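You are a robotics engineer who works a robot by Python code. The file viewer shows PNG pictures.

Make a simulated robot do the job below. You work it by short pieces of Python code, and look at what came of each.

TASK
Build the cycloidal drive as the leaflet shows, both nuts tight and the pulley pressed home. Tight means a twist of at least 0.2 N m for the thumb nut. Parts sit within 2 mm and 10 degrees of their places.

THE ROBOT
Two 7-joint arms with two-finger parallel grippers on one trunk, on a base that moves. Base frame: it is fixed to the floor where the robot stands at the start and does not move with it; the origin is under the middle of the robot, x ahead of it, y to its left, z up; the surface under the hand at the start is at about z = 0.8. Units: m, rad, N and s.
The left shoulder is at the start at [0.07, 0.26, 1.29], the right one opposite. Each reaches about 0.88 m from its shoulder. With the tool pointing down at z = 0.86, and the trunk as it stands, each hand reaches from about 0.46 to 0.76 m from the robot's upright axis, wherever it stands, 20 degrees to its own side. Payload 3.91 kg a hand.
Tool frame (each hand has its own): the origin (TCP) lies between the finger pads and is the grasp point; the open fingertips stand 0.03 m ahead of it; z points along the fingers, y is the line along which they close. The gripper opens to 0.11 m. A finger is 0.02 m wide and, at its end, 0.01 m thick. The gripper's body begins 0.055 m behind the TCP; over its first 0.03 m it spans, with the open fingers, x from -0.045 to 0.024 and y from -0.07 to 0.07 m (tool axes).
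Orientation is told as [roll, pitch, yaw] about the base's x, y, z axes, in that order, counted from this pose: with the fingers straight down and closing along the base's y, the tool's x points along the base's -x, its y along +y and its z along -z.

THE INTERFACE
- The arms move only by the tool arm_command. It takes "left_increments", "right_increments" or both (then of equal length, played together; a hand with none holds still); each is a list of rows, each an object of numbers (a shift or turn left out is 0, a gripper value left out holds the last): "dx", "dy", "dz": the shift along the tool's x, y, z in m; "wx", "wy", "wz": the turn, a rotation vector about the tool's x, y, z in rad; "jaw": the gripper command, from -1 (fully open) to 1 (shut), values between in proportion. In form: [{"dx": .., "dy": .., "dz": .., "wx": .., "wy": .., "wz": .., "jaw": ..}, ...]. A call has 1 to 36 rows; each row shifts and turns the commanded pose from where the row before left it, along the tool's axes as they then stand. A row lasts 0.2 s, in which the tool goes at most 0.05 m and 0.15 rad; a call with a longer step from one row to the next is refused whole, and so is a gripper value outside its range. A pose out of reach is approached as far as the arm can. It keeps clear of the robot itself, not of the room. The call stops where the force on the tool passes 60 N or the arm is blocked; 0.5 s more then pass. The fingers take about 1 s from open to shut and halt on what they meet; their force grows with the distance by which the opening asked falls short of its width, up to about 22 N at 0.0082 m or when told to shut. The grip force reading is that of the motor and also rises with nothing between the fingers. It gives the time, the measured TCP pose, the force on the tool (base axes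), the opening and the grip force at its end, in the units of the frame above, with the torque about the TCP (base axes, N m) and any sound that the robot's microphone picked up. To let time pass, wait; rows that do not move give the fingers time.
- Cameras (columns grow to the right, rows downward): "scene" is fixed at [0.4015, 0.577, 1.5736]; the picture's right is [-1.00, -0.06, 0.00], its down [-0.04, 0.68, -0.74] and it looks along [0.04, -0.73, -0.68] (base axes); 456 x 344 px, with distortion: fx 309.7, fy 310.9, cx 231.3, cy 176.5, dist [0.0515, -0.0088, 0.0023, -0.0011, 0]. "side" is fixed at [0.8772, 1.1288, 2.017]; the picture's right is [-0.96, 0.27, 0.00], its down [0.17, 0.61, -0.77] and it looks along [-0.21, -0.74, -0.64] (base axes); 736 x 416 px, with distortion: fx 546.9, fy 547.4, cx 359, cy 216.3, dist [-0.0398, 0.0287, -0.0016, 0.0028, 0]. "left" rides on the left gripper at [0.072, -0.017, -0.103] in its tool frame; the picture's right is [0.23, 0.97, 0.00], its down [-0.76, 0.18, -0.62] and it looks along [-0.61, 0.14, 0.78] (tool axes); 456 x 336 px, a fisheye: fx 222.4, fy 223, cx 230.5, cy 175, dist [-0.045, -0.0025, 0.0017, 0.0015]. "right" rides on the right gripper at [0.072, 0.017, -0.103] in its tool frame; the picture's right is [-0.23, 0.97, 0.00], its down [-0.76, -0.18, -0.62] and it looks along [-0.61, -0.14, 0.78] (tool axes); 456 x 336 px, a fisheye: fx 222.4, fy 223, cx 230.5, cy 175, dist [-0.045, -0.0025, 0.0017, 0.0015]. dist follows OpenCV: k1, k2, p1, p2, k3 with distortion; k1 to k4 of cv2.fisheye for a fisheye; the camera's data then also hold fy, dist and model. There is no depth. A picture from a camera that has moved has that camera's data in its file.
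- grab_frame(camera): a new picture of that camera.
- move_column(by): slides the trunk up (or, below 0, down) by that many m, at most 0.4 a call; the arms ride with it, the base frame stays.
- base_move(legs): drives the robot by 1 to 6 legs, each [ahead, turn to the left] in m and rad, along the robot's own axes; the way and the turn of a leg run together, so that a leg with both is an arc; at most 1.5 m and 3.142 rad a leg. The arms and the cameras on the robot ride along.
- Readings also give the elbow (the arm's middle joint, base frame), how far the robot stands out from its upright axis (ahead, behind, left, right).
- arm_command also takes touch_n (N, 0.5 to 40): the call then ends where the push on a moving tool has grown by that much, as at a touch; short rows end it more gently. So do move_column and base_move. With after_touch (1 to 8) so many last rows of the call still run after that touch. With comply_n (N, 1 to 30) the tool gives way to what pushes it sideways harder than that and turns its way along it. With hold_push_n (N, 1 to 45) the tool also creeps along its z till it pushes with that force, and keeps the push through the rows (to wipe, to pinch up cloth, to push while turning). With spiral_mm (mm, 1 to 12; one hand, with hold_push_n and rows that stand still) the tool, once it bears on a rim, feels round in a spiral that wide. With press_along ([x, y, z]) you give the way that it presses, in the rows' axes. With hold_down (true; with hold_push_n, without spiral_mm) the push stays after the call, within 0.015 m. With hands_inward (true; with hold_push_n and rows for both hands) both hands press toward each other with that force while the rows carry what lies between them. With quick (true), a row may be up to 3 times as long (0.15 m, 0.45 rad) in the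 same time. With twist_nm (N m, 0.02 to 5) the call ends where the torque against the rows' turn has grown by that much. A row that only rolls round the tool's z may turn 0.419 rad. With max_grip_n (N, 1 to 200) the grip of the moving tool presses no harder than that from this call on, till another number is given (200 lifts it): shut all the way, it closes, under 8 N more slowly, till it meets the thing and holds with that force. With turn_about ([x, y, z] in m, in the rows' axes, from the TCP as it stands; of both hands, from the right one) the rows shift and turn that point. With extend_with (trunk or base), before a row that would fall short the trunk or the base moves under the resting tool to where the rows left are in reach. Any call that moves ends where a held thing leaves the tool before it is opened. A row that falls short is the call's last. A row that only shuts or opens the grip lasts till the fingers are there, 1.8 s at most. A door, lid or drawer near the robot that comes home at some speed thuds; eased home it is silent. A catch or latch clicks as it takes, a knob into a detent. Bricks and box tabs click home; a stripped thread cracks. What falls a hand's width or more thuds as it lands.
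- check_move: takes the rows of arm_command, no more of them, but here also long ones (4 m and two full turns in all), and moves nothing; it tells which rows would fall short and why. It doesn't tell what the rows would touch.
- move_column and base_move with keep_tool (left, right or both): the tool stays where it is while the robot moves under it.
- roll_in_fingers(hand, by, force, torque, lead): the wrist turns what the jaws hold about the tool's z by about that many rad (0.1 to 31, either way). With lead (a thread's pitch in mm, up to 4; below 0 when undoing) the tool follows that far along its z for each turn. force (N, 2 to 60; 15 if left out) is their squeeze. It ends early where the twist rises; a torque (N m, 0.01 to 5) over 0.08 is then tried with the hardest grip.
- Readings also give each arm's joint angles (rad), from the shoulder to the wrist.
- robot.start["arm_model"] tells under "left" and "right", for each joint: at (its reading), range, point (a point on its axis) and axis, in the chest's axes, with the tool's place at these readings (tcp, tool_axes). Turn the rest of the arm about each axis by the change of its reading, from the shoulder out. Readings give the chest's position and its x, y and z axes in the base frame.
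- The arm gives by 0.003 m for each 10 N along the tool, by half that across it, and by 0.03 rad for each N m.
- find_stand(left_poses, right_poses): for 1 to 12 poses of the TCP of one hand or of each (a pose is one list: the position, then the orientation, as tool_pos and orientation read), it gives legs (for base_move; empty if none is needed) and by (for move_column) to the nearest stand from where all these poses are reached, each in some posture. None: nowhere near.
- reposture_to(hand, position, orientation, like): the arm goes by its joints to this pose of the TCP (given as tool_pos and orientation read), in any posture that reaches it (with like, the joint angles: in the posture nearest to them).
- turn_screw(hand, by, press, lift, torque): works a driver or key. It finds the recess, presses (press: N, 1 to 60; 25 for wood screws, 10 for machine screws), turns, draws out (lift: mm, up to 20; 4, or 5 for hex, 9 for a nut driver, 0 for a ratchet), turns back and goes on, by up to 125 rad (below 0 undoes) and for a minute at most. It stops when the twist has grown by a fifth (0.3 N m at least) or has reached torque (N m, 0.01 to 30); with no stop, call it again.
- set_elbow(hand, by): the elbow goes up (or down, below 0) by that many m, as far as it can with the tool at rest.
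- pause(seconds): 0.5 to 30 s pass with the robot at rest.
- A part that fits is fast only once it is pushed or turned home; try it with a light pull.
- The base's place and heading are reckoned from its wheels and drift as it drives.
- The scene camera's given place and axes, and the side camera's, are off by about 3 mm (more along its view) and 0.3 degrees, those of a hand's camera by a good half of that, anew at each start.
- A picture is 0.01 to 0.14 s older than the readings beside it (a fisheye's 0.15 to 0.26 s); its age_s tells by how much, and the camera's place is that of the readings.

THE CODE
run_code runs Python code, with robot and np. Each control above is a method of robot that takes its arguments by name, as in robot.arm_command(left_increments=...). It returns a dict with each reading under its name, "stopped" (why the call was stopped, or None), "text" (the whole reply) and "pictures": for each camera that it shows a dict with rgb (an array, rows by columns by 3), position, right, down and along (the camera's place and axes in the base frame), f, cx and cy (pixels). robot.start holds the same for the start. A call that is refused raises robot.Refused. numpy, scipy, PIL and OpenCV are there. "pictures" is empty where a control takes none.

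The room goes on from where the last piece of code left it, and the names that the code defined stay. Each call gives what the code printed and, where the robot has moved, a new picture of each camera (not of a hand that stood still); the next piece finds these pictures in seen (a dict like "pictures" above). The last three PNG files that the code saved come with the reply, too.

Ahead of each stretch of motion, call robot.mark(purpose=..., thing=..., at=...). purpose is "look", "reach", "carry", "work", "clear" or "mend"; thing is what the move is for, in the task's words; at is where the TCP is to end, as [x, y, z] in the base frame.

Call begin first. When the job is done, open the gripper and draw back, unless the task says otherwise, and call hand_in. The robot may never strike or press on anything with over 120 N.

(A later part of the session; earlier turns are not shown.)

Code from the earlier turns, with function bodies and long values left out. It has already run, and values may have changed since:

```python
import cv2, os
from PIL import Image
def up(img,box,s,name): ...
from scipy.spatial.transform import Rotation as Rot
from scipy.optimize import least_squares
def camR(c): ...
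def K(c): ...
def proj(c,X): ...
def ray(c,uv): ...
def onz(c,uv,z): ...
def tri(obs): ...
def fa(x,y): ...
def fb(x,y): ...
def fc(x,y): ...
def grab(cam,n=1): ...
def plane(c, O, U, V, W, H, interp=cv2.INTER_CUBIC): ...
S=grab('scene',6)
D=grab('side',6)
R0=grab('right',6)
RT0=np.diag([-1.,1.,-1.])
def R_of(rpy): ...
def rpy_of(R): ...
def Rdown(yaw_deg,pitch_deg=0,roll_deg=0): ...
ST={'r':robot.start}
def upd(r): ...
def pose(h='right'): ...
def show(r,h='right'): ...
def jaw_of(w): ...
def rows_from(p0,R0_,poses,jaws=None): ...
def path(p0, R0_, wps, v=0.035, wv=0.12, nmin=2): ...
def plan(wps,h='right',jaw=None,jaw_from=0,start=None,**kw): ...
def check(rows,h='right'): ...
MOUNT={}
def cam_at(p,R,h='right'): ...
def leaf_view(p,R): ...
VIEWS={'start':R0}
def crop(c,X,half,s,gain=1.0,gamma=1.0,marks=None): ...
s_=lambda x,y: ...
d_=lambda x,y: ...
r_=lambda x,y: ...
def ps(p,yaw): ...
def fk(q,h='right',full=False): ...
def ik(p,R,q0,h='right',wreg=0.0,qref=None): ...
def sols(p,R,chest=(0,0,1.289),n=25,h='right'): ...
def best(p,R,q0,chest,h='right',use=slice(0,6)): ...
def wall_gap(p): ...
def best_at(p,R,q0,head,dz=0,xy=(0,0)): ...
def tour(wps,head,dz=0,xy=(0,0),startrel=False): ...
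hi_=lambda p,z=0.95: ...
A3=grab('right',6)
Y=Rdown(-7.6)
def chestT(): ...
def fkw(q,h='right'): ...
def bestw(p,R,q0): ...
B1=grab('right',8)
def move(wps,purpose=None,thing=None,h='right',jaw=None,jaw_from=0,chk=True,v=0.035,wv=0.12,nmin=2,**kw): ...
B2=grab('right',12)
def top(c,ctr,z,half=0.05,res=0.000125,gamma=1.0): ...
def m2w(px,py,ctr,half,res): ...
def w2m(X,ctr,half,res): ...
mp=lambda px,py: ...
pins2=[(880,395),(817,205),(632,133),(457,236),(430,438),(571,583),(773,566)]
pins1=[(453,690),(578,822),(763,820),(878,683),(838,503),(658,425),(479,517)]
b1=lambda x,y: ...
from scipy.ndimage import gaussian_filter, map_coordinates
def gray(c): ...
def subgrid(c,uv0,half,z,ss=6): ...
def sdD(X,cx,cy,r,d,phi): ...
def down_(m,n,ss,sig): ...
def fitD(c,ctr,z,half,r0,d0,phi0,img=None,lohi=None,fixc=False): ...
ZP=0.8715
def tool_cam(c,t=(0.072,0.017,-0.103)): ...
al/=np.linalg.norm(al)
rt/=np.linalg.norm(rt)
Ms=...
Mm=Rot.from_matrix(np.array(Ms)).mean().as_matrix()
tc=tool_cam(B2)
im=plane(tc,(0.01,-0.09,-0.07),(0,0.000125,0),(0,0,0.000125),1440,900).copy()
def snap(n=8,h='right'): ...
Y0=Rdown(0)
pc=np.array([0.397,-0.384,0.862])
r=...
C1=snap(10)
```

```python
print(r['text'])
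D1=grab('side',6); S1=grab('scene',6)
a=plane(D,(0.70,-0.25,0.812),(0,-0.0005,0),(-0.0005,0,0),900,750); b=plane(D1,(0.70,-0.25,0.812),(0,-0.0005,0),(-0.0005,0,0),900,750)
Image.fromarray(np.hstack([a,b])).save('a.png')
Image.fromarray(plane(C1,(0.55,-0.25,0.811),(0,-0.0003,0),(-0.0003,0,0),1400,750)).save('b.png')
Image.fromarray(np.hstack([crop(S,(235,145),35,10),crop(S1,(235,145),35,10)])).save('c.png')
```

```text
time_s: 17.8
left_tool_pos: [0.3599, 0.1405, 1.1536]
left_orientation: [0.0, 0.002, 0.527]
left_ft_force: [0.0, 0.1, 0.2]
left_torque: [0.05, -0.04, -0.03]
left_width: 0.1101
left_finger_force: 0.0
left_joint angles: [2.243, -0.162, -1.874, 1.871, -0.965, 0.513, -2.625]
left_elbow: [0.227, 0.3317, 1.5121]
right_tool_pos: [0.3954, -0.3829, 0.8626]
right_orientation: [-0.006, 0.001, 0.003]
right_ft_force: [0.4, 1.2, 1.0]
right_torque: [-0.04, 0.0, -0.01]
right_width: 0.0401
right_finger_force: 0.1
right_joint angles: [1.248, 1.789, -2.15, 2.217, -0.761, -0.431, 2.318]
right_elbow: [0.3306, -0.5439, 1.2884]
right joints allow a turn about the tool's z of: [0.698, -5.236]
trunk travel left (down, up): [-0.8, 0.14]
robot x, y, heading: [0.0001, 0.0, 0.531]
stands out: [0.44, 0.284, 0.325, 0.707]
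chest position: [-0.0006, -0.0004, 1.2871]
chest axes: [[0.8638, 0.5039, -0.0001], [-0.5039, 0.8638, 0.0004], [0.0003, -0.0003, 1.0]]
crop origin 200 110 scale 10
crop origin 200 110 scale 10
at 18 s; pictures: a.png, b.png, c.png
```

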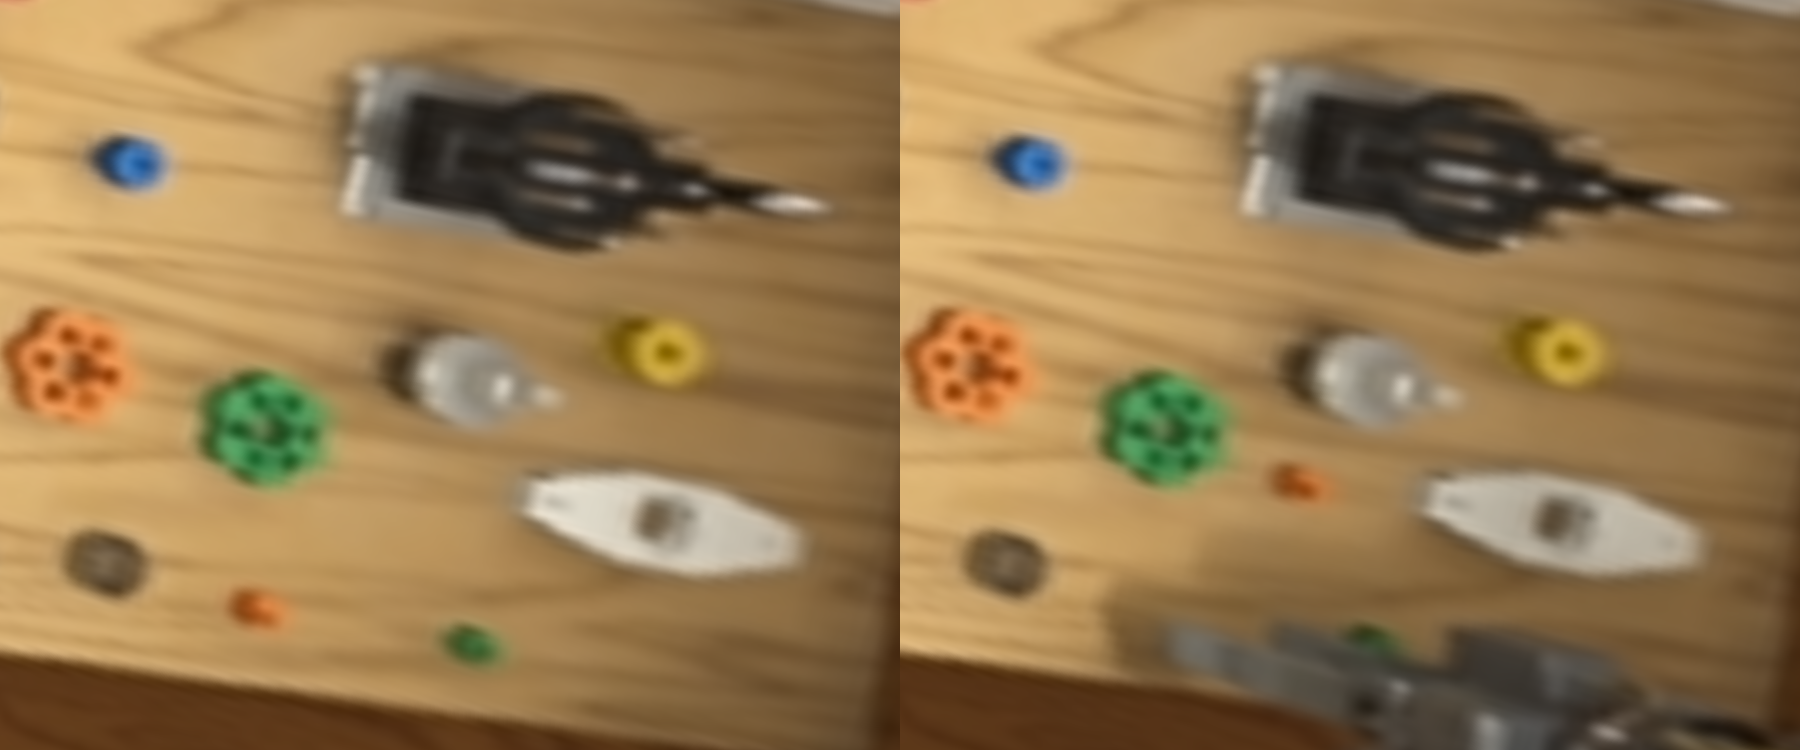

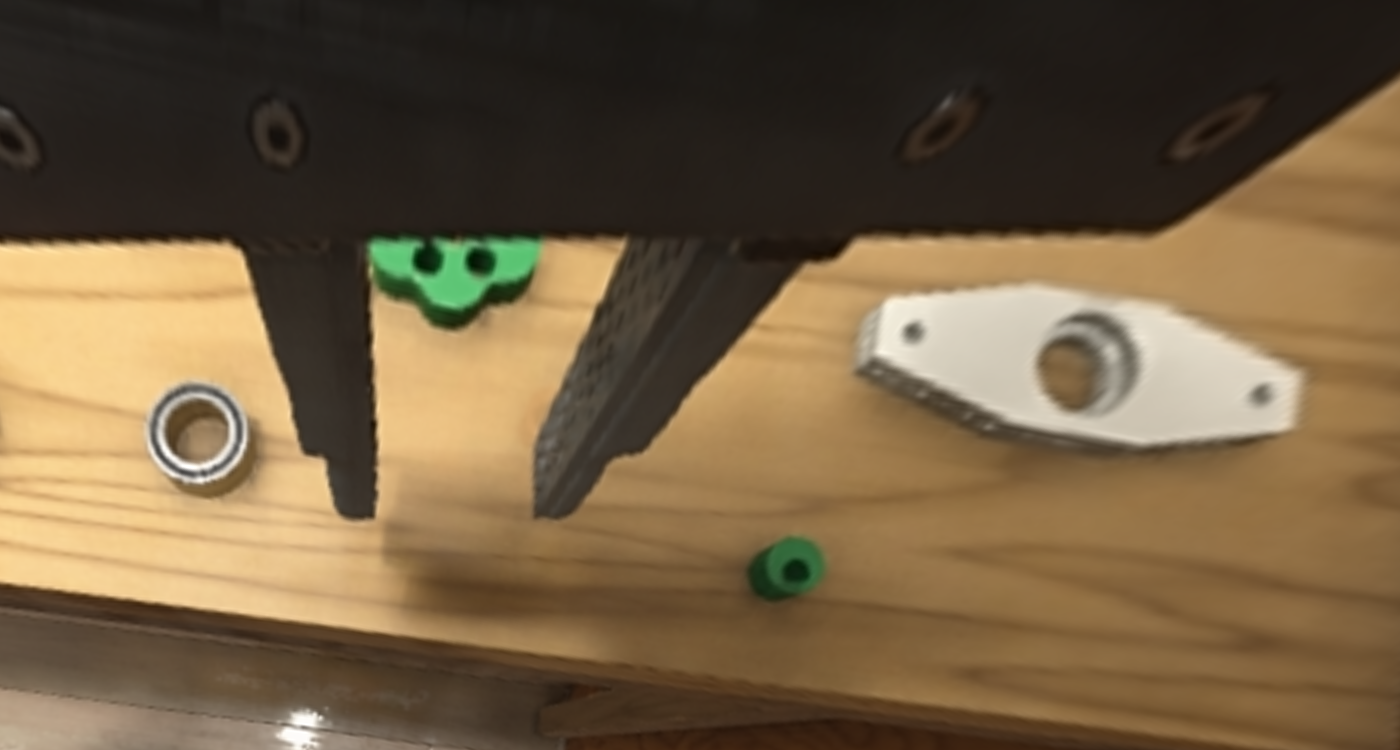

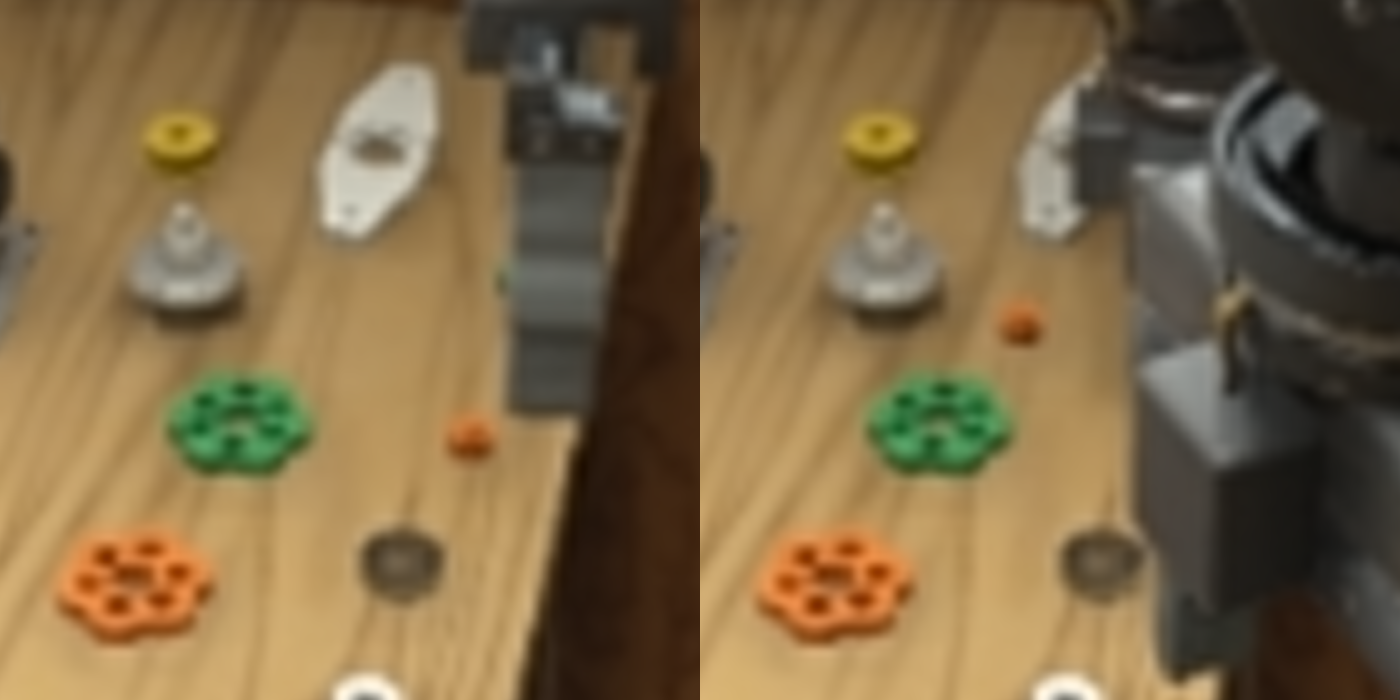

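```python
print(tri([(S1,(200+(1021-700)/10,110+322/10)),(D1,proj(D1,(0.70-481*.0005,-0.25-398*.0005,0.812))[0])]))
pc=np.array([0.460,-0.454,0.860])
r=move([(pc,Y0)],'reach','orange cam',v=0.03)
C2=snap(10); VIEWS['C2']=C2
Image.fromarray(top(C2,(0.460,-0.454),0.811,0.025,0.00005)).save('a.png')
```

```text
(array([ 0.4584, -0.4522,  0.8129]), [array([-0.19,  0.63]), array([ 0.07, -0.73])])
t 19.6 stopped None pos [ 0.4605 -0.4552  0.8589] ori(deg) [ 0.23 -0.11  0.11] F [-0.1, -0.4, -1.1] T [0.01, -0.02, 0.0] w 0.0401 grip 0.2
   err mm [ 0.5 -1.2 -1.1] deg [ 0.23 -0.11  0.11] q [1.29, 1.812, -2.091, 1.895, -0.787, -0.162, 2.094]
    ["right joints allow a turn about the tool's z of: [0.873, -5.061]"]
snap tcp [ 0.4609 -0.4547  0.8587] diff mm [ 0.9  1.  -0.4]
at 20 s; pictures: scene, right, side, a.png
```

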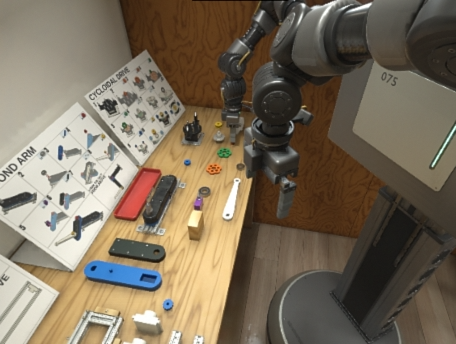

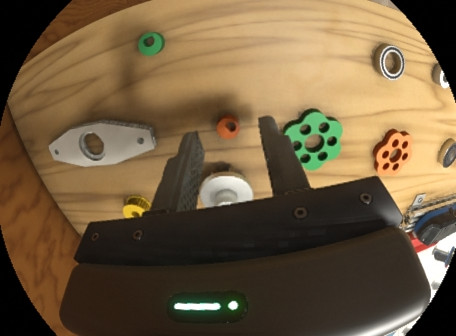

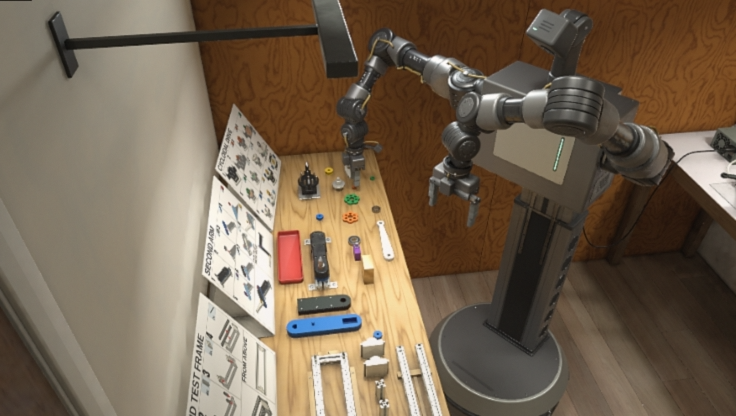

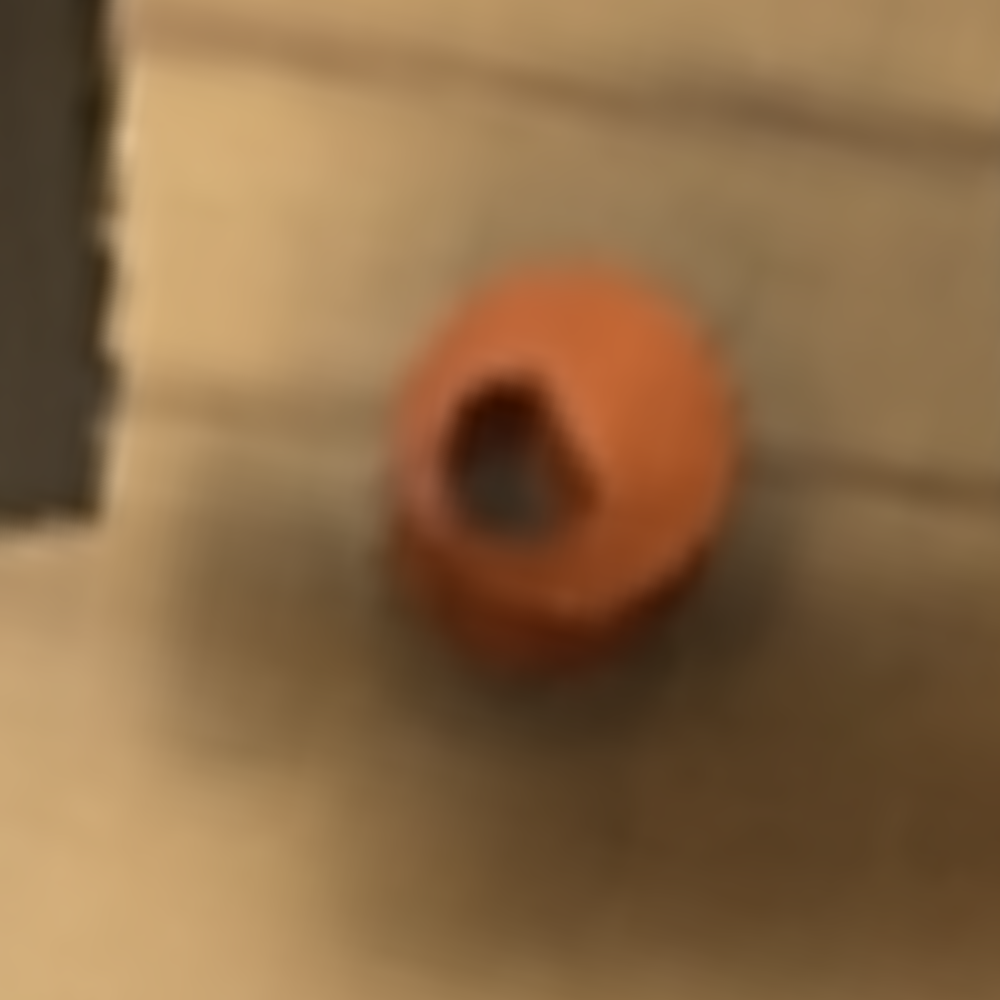

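```python
Image.fromarray(plane(C2,(0.56,-0.26,0.811),(0,-0.00025,0),(-0.00025,0,0),1600,880)).save('a.png')
def sample(c,X,z):
    X=np.asarray(X); sh=X.shape[:-1]
    uv=proj(c,np.c_[X.reshape(-1,2),np.full(int(np.prod(sh)),z)])
    return np.stack([map_coordinates(c['f32'][...,k],[uv[:,1],uv[:,0]],order=3,mode='nearest') for k in range(3)],-1).reshape(sh+(3,))
def edges(c,pts,nrm,z,w=0.0015,chan=None,sign=0):
    # strongest colour step along the normals; returns points and strength
    t=np.linspace(-w,w,41); X=pts[:,None,:]+nrm[:,None,:]*t[None,:,None]
    I=sample(c,X,z)
    if chan is not None: I=chan(I)[...,None]
    G=np.gradient(gaussian_filter(I,(0,1.0,0),mode='nearest'),axis=1)
    g=np.linalg.norm(G,axis=2) if sign==0 else sign*G.sum(2)
    k=np.clip(g[:,2:-2].argmax(1)+2,2,38); i=np.arange(len(k))
    a,b,d=g[i,k-1],g[i,k],g[i,k+1]; off=np.clip(0.5*(a-d)/(a-2*b+d-1e-9),-1,1)
    tt=t[k]+off*(t[1]-t[0]); st=b*((k>2)&(k<38))
    return pts+nrm*tt[:,None],np.maximum(st,0)
def circ(c,ctr,r,z,w=0.0015,arc=(0,360),fixr=False,it=3,chan=None,sign=0,n=60,ret=False):
    ctr=np.array(ctr[:2],float)
    for _ in range(it):
        a=np.radians(np.concatenate([np.linspace(a0,a1,max(4,int(n*(a1-a0)/360)),endpoint=False) for a0,a1 in np.reshape(arc,(-1,2))])); nr=np.c_[np.cos(a),np.sin(a)]
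        E,st=edges(c,ctr+r*nr,nr,z,w,chan,sign); wt=np.minimum(st/(np.median(st)+1e-9),1)
        f=lambda p:wt*(np.linalg.norm(E*1000-p[:2],axis=1)-(r*1000 if fixr else p[2]))
        s=least_squares(f,np.r_[ctr,r]*1000,loss='soft_l1',f_scale=0.1); ctr=s.x[:2]/1000
        if not fixr: r=s.x[2]/1000
        w=max(w*0.7,0.0008)
    return (ctr,r,float(np.median(np.abs(s.fun))))+((E,) if ret else ())
def two(c1,c2,g1,g2,r,z,**kw):
    a=circ(c1,g1,r,z,**kw); b=circ(c2,g2,r,z,**kw)
    X,e=tri([(c1,proj(c1,np.r_[a[0],z])[0]),(c2,proj(c2,np.r_[b[0],z])[0])])
    k=(c2['position'][2]-X[2])/(c2['position'][2]-z)
    print(a,b,'->',X,e,'r',b[1]*k); return X
m1=lambda px,py:(0.55-py*0.0003,-0.25-px*0.0003)
g=onz(C2,(151,43),0.811)[0]; print(g)
two(C1,C2,m1(796,564),g,0.009,0.811)
g=onz(C2,(392,62),0.811)[0]; two(C1,C2,m1(197,432),g,0.015,0.811)
g=onz(C2,(140,140),0.811)[0]; two(C1,C2,m1(913,331),g,0.003,0.811)
g=onz(C2,(57,150),0.811)[0]; two(C1,C2,m1(1261,395),g,0.003,0.811)
```

```text
[ 0.3853 -0.4914  0.811 ]
(array([ 0.3806, -0.4885]), np.float64(0.00851671346346425), 0.11874436366824391) (array([ 0.3854, -0.4916]), np.float64(0.009227003346098625), 0.2917245421769667) -> [ 0.3845 -0.4955  0.8015] [array([0.65, 0.23]), array([-0.83, -0.35])] r 0.009816412578353738
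(array([ 0.4201, -0.3095]), np.float64(0.01459290076055385), 0.19885047397828767) (array([ 0.4241, -0.3144]), np.float64(0.01437267596330792), 0.16485846633523848) -> [ 0.4265 -0.3057  0.8007] [array([-0.04, -0.05]), array([0.04, 0.05])] r 0.015375316810420233
(array([ 0.4502, -0.5239]), np.float64(0.002945379553860059), 0.1008279086165027) (array([ 0.4549, -0.5285]), np.float64(0.003047986943233452), 0.07224877988699219) -> [ 0.4595 -0.5354  0.7998] [array([0.16, 0.07]), array([-0.21, -0.1 ])] r 0.0032785975081608847
(array([ 0.4316, -0.6283]), np.float64(0.0029378435037334784), 0.19220496817601943) (array([ 0.4361, -0.632 ]), np.float64(0.00305099628856483), 0.11447113520689856) -> [ 0.4392 -0.6464  0.8002] [array([ 0.19, -0.  ]), array([-0.25, -0.01])] r 0.0032722605652435953
at 20 s; pictures: a.png
```

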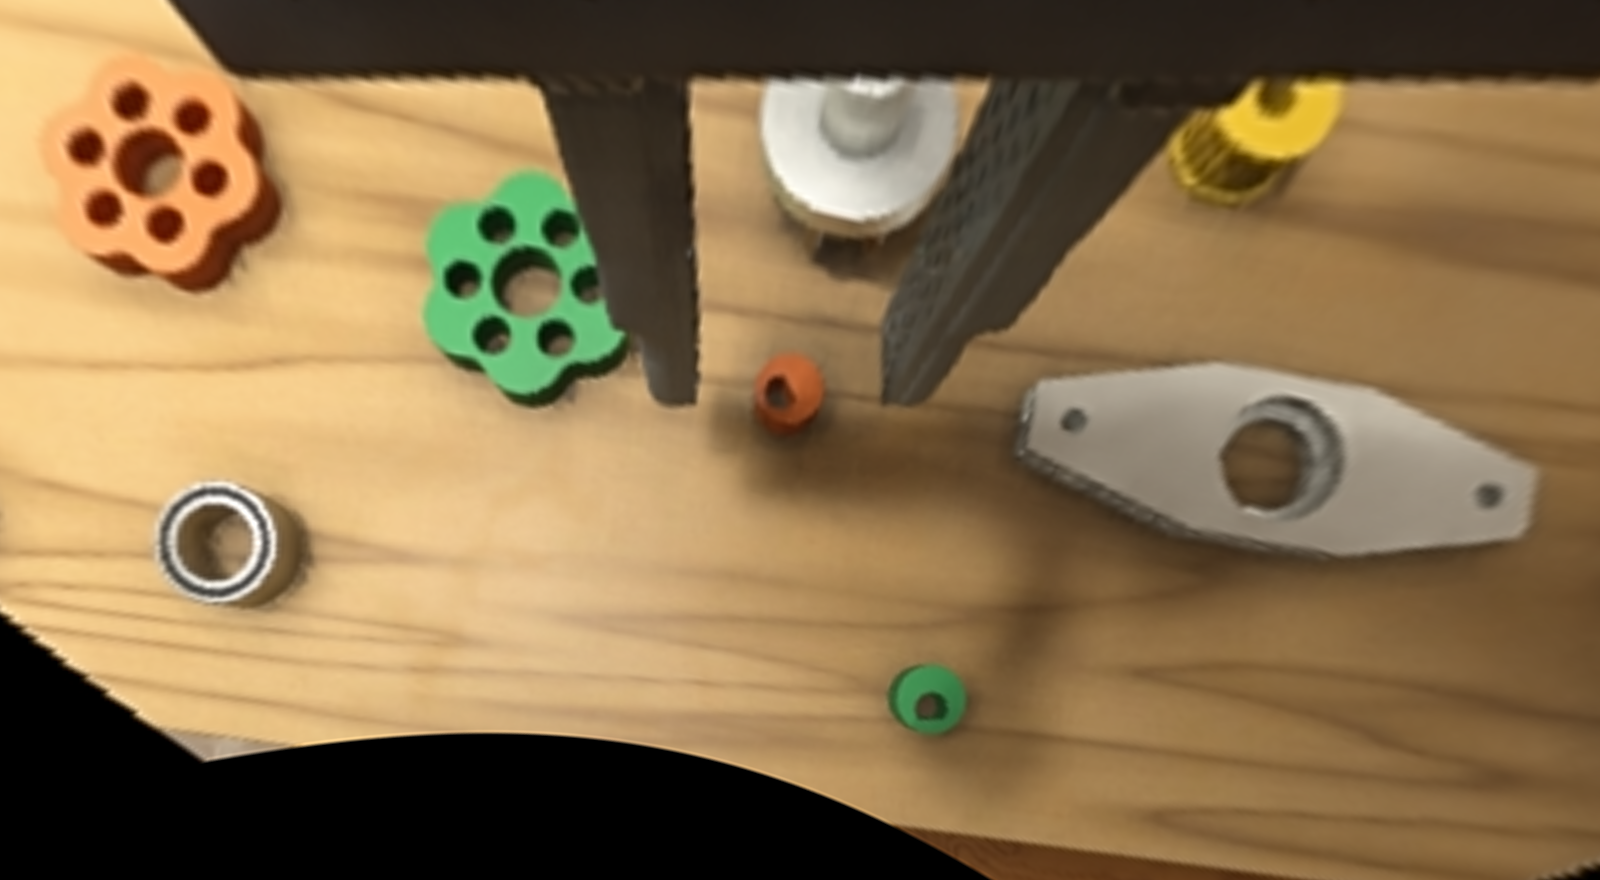

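```python
def Dpts(cx,cy,r,d,phi,n=48):
    a0=np.arccos(d/r); a=np.linspace(a0+0.15,2*np.pi-a0-0.15,n); nr=np.c_[np.cos(a+phi),np.sin(a+phi)]
    P1=np.array([cx,cy])+r*nr
    u=np.array([np.cos(phi),np.sin(phi)]); v=np.array([-u[1],u[0]]); s=np.linspace(-1,1,n//3)*np.sqrt(r*r-d*d)*0.75
    P2=np.array([cx,cy])+d*u+s[:,None]*v
    return np.vstack([P1,P2]),np.vstack([nr,np.tile(u,(len(s),1))])
def fit_hole(c,ctr,z,r,d,phi,w=0.0012,chan=None,sign=0,fix=False):
    p=np.array([ctr[0]*1000,ctr[1]*1000,r*1000,d*1000,phi])
    for _ in range(4):
        Pn,nr=Dpts(p[0]/1000,p[1]/1000,p[2]/1000,p[3]/1000,p[4]); E,st=edges(c,Pn,nr,z,w,chan,sign); wt=np.minimum(st/(np.median(st)+1e-9),1)
        s=least_squares(lambda q:np.r_[wt*sdD(E*1000,*q),(q[2:4]-[r*1000,d*1000])*(10 if fix else 0.01)],p,loss='soft_l1',f_scale=0.1); p=s.x; w=max(w*.8,0.0008)
    return p,E
def draw(im,pts,ctr,half,res,col=(0,255,255),rad=1):
    im=np.ascontiguousarray(im)
    for q in w2m(pts,ctr,half,res): cv2.circle(im,(int(round(q[0])),int(round(q[1]))),rad,col,-1)
    return im
red=lambda I:I[...,0]-I[...,1]
zc=0.8035
cc,rr,e,E1=circ(C2,(0.4667,-0.4584),0.009,zc,chan=red,sign=-1,ret=True); print(cc,rr,e)
ph,E2=fit_hole(C2,cc+0.0024*np.array([-0.39,0.92]),zc,0.0043,0.0028,np.radians(-67),chan=lambda I:I[...,0],sign=1); print(ph,np.degrees(ph[4]))
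d=cc*1000-ph[:2]; print('ecc',np.linalg.norm(d),np.degrees(np.arctan2(d[1],d[0])))
a=draw(top(C2,cc,zc,0.016,0.00004),np.vstack([E1,E2]),cc,0.016,0.00004,rad=2)
grn=lambda I:I[...,1]
g=onz(C2,(152,43),zc)[0]
gc,gr,e,E1=circ(C2,g,0.009,zc,chan=lambda I:I[...,1]-I[...,0],sign=-1,ret=True); print('green',gc,gr,e)
gh,E2=fit_hole(C2,gc+np.array([-0.0024,-0.0003]),zc,0.0043,0.0028,np.radians(187),chan=lambda I:I[...,1]-0.5*I[...,0],sign=1); print(gh,np.degrees(gh[4]))
d=gc*1000-gh[:2]; print('ecc',np.linalg.norm(d),np.degrees(np.arctan2(d[1],d[0])))
b=draw(top(C2,gc,zc,0.016,0.00004),np.vstack([E1,E2]),gc,0.016,0.00004,rad=2)
Image.fromarray(np.hstack([a,b])).save('a.png')
```

```text
[ 0.4665 -0.4581] 0.009086662056270789 0.0995367155205927
[ 465.5818 -456.0126    4.313     2.7083   -1.0111] -57.92958790651617
ecc 2.292156115213511 -67.09570600032919
green [ 0.385 -0.495] 0.00920781349853287 0.18345181829375212
[ 382.4849 -495.4658    4.2887    2.8186    3.1697] 181.60936956775353
ecc 2.587027250357232 9.951422560021319
at 20 s; pictures: a.png
```

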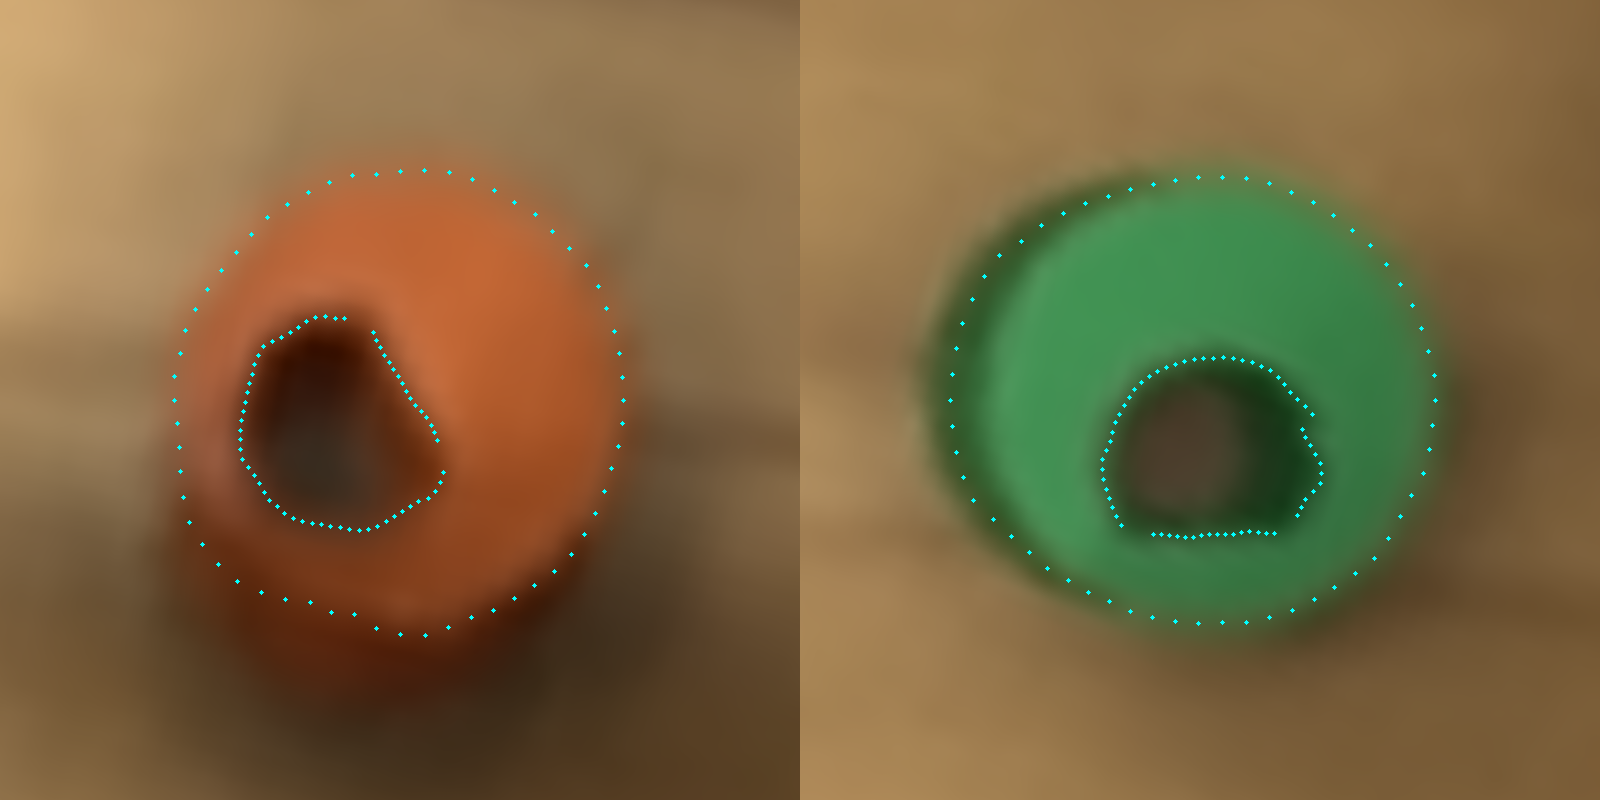

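```python
def setpose(c,h='right'):
    ST['r']=dict(ST['r']); ST['r'][h+'_tool_pos']=c['tcp'].tolist(); ST['r'][h+'_orientation']=rpy_of(c['R']).tolist()
def rep(r,h='right'):
    upd(r); show(r,h)
    skip=('time_s','left_','right_t','right_o','right_f','right_w','right_j','right_e','trunk','robot x','stands','chest')
    ex=[l for l in r['text'].split('\n') if not l.startswith(skip)]
    if ex: print('   ',ex)
    return r
def cmd(rows,h='right',**kw): return rep(robot.arm_command(**{h+'_increments':rows},**kw),h)
setpose(C2)
Yg=Rdown(28)
r=move([((0.4665,-0.4581,0.834),Yg)],'reach','orange cam',jaw=jaw_of(0.032),v=0.012)
r=cmd([{'dz':0.001}]*14+[{'dz':-0.0005}],touch_n=2.5,after_touch=1)
C3=snap(10); VIEWS['C3']=C3
Image.fromarray(top(C3,C3['tcp'],zc,0.025,0.00005)).save('a.png')
```

```text
t 21.4 stopped None pos [ 0.4678 -0.4552  0.8344] ori(deg) [ 0.06  0.4  27.79] F [0.0, 0.4, 0.2] T [-0.01, 0.01, -0.02] w 0.032 grip 0.0
   err mm [1.3 2.9 0.4] deg [-0.14  0.38 -0.21] q [1.21, 1.735, -2.124, 1.833, -0.674, -0.148, 1.623]
    ["right joints allow a turn about the tool's z of: [1.396, -4.538]"]
t 24.1 stopped None pos [ 0.466  -0.4565  0.831 ] ori(deg) [ 0.06  0.4  27.67] F [-0.5, -0.3, -0.5] T [0.01, -0.01, 0.04] w 0.032 grip 0.0
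    ["right joints allow a turn about the tool's z of: [1.396, -4.538]", 'a touch in row 7; it went on from row 15']
snap tcp [ 0.4657 -0.4563  0.8306] diff mm [-0.6  0.5 -0.9]
at 24 s; pictures: scene, right, side, a.png
```

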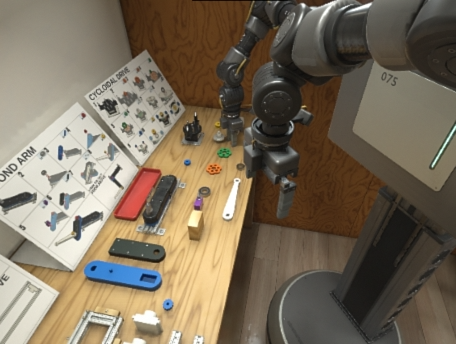

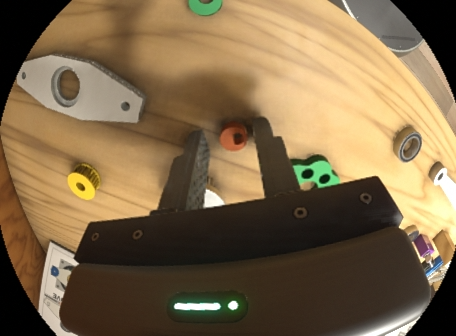

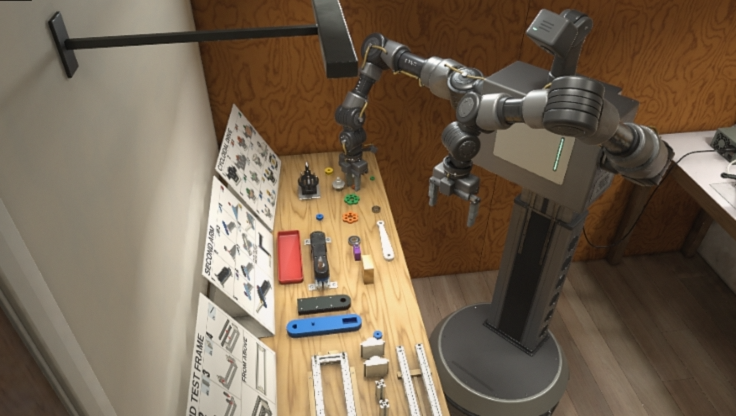

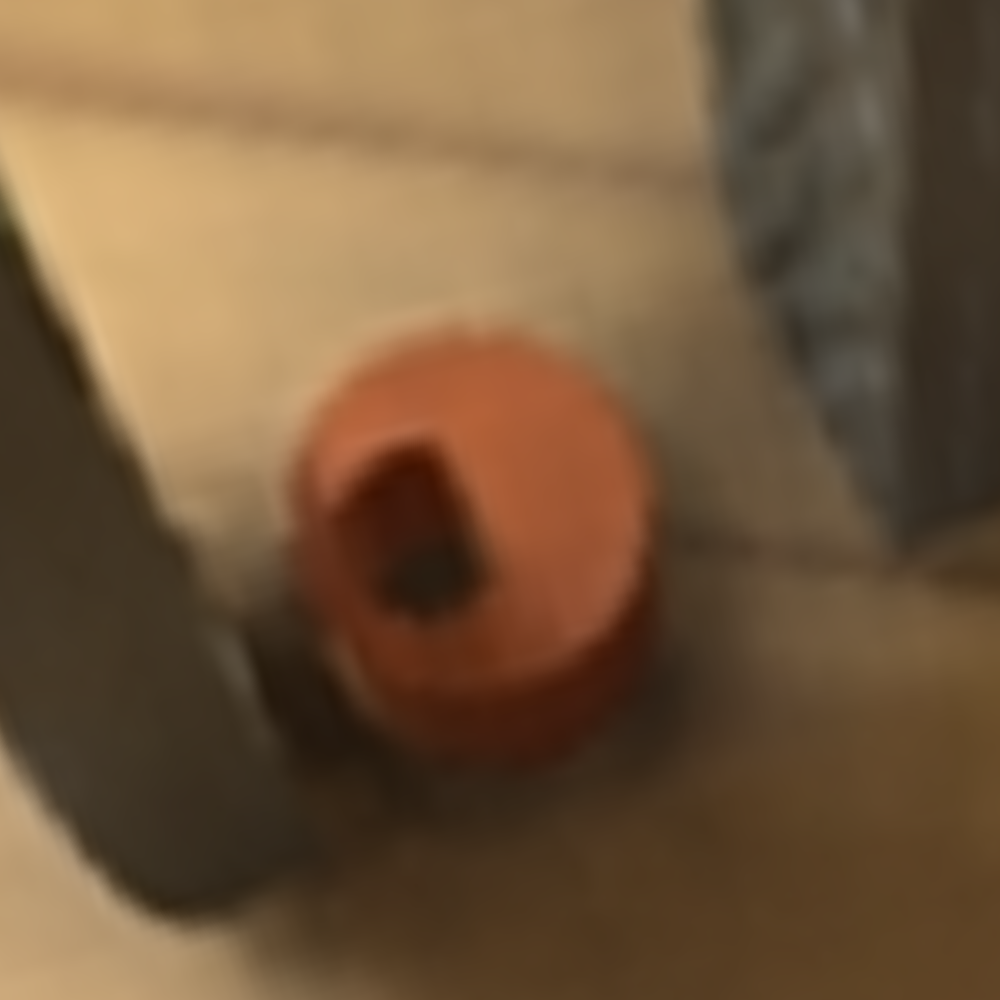

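```python
robot.mark(purpose='reach',thing='orange cam',at=C3['tcp'].tolist())
r=cmd([{'jaw':1.0}])
C4=snap(10); VIEWS['C4']=C4
def tview(c,z,half=0.02,res=0.00004,ctr=(0,0),gamma=.8):
    # tool-frame top view: picture up = tool -x, picture left = tool +y
    t=dict(c); t.update(position=MOUNT['right'][0]*np.array([-1,1,-1]),**dict(zip(('right','down','along'),MOUNT['right'][1]@RT0)))
    return t,top(t,ctr,-z,half,res,gamma)
t4,im=tview(C4,0.0235)
Image.fromarray(im).save('a.png')
Image.fromarray(plane(C3,(0.58,-0.26,0.807),(0,-0.00025,0),(-0.00025,0,0),1600,960)).save('b.png')
```

```text
t 24.8 stopped None pos [ 0.4663 -0.4567  0.8308] ori(deg) [ 0.06  0.4  27.67] F [-0.4, -0.4, 0.0] T [0.04, -0.02, 0.0] w 0.0169 grip 22.5
    ['right_mean force: [-0.04, 0.18, 0.0]', "right joints allow a turn about the tool's z of: [1.396, -4.538]"]
snap tcp [ 0.4659 -0.4565  0.8304] diff mm [-0.7  0.5 -0.9]
at 25 s; pictures: scene, right, side, a.png, b.png
```

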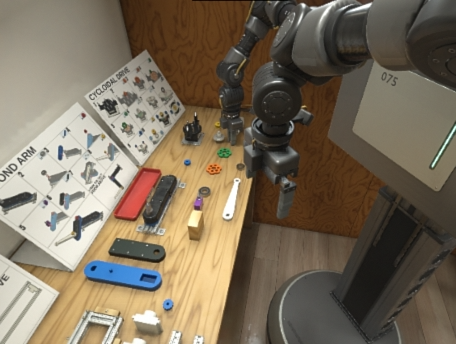

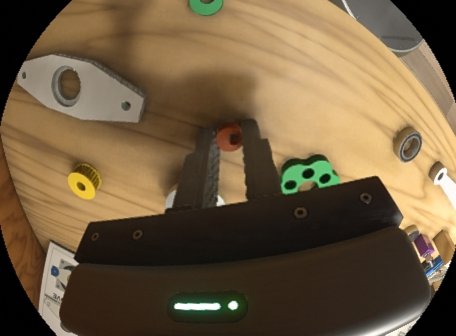

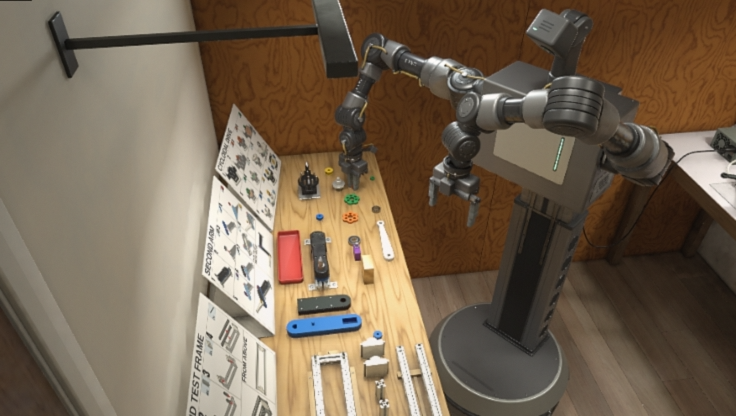

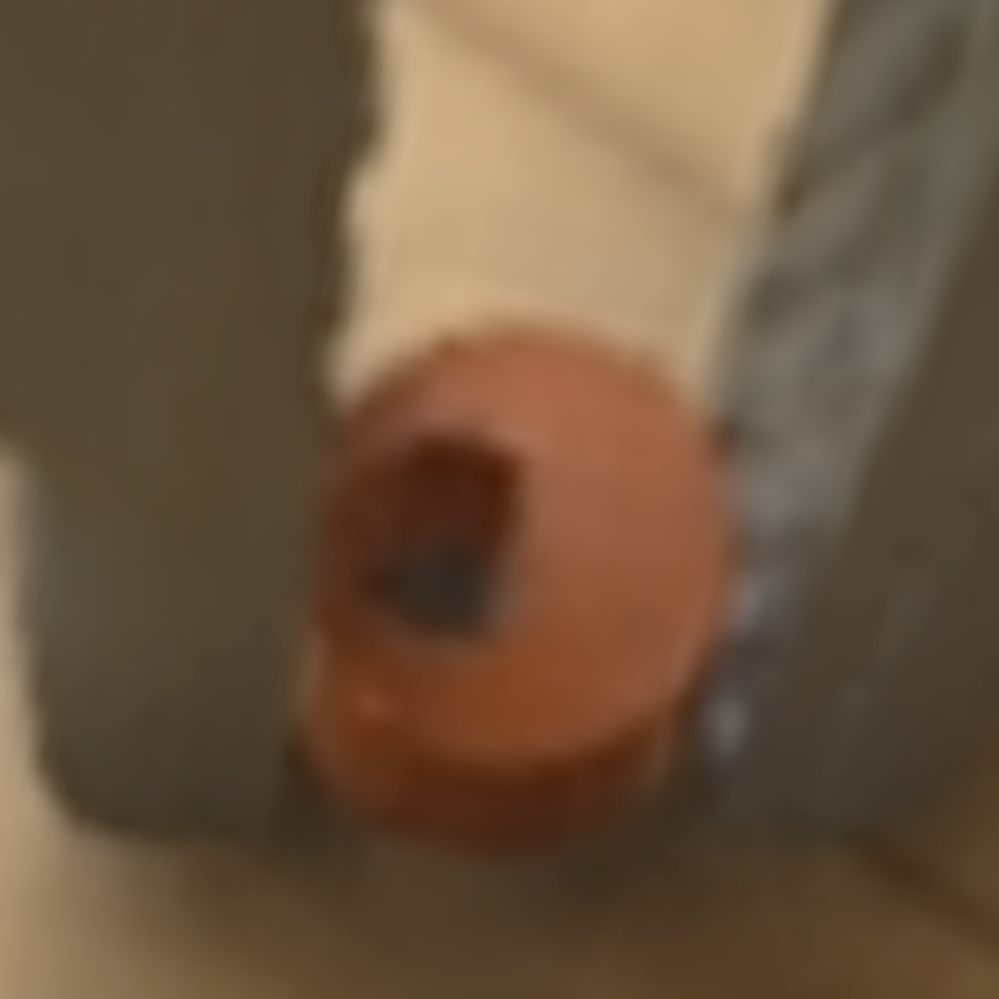

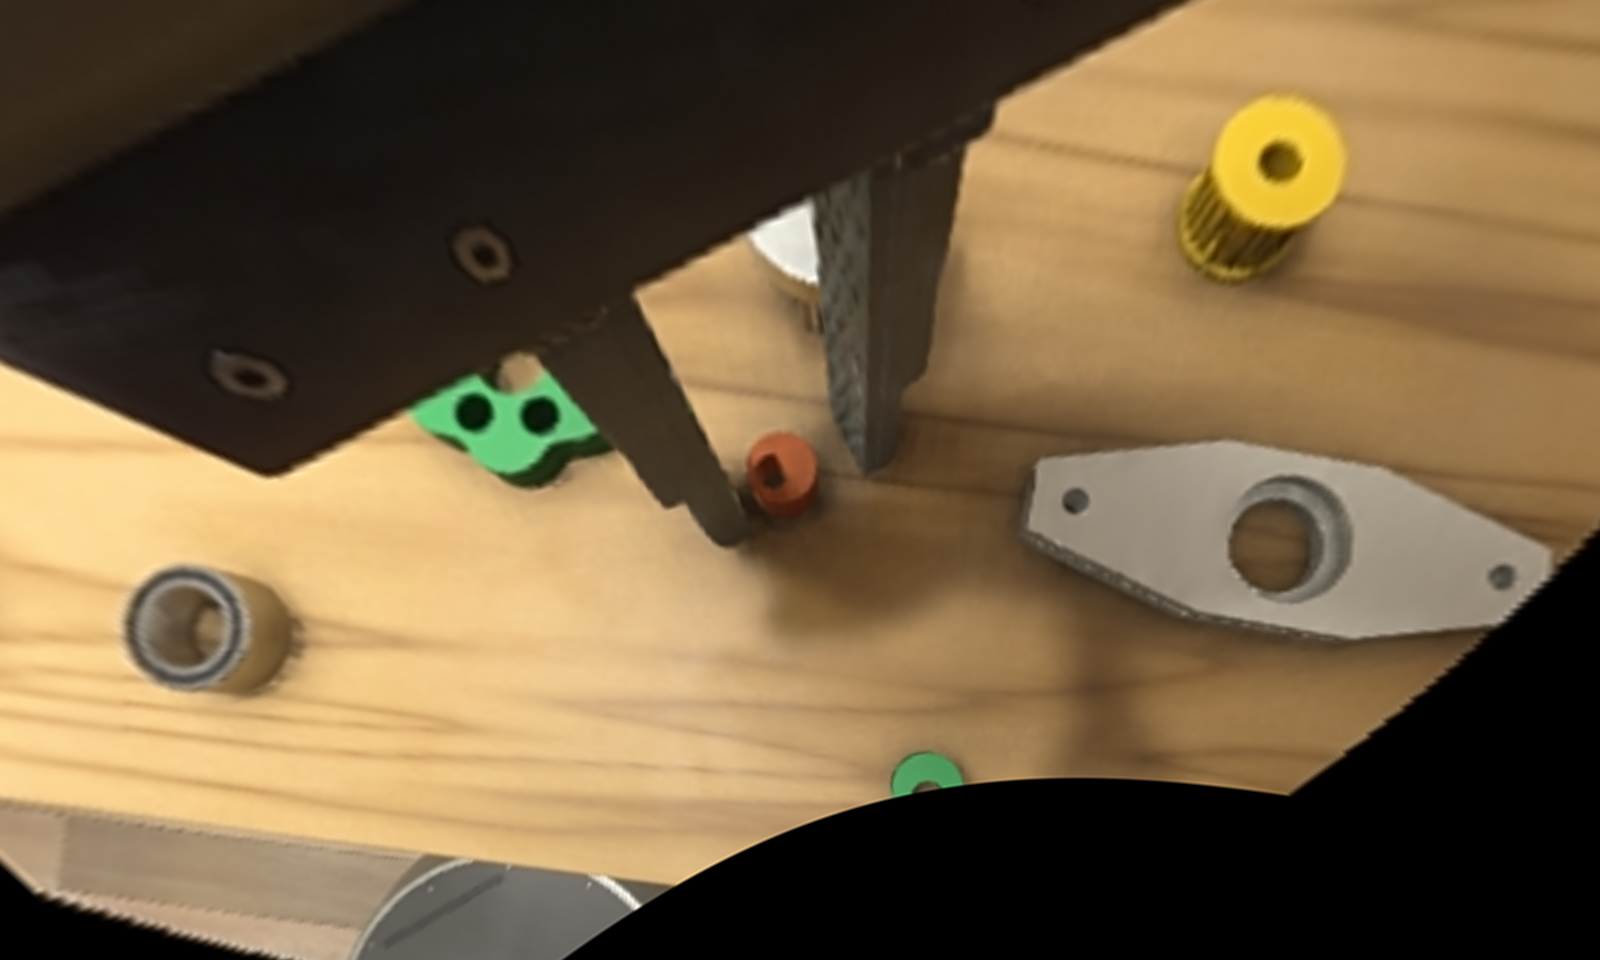

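```python
MOUNT['right']=(np.array([0.0696,0.0169,-0.1006]),Mm)
Yi=Rdown(0)
ph_=np.array([0.6305,-0.4825,0.916])
r=move([((0.470,-0.457,0.875),Rdown(27)),((0.53,-0.467,0.925),Rdown(16)),((0.61,-0.48,0.928),Rdown(2)),(ph_,Yi)],'carry','orange cam',v=0.03)
H1=snap(12); VIEWS['H1']=H1
t4,im=tview(H1,0.0235)
Image.fromarray(im).save('a.png')
Image.fromarray(top(H1,(0.63,-0.48),0.869,0.075,0.000125,.7)).save('b.png')
```

```text
t 27.5 stopped None pos [ 0.6296 -0.4811  0.9173] ori(deg) [ 0.17 -0.46  0.34] F [0.1, 0.4, -0.5] T [-0.02, -0.03, 0.0] w 0.0169 grip 22.5
   err mm [-0.9  1.4  1.3] deg [ 0.17 -0.46  0.34] q [1.239, 1.555, -1.669, 1.307, -1.147, 0.105, 1.868]
    ["right joints allow a turn about the tool's z of: [1.047, -4.887]"]
snap tcp [ 0.6292 -0.4817  0.9167] diff mm [-0.8 -1.2 -1.2]
at 27 s; pictures: scene, right, side, a.png, b.png
```

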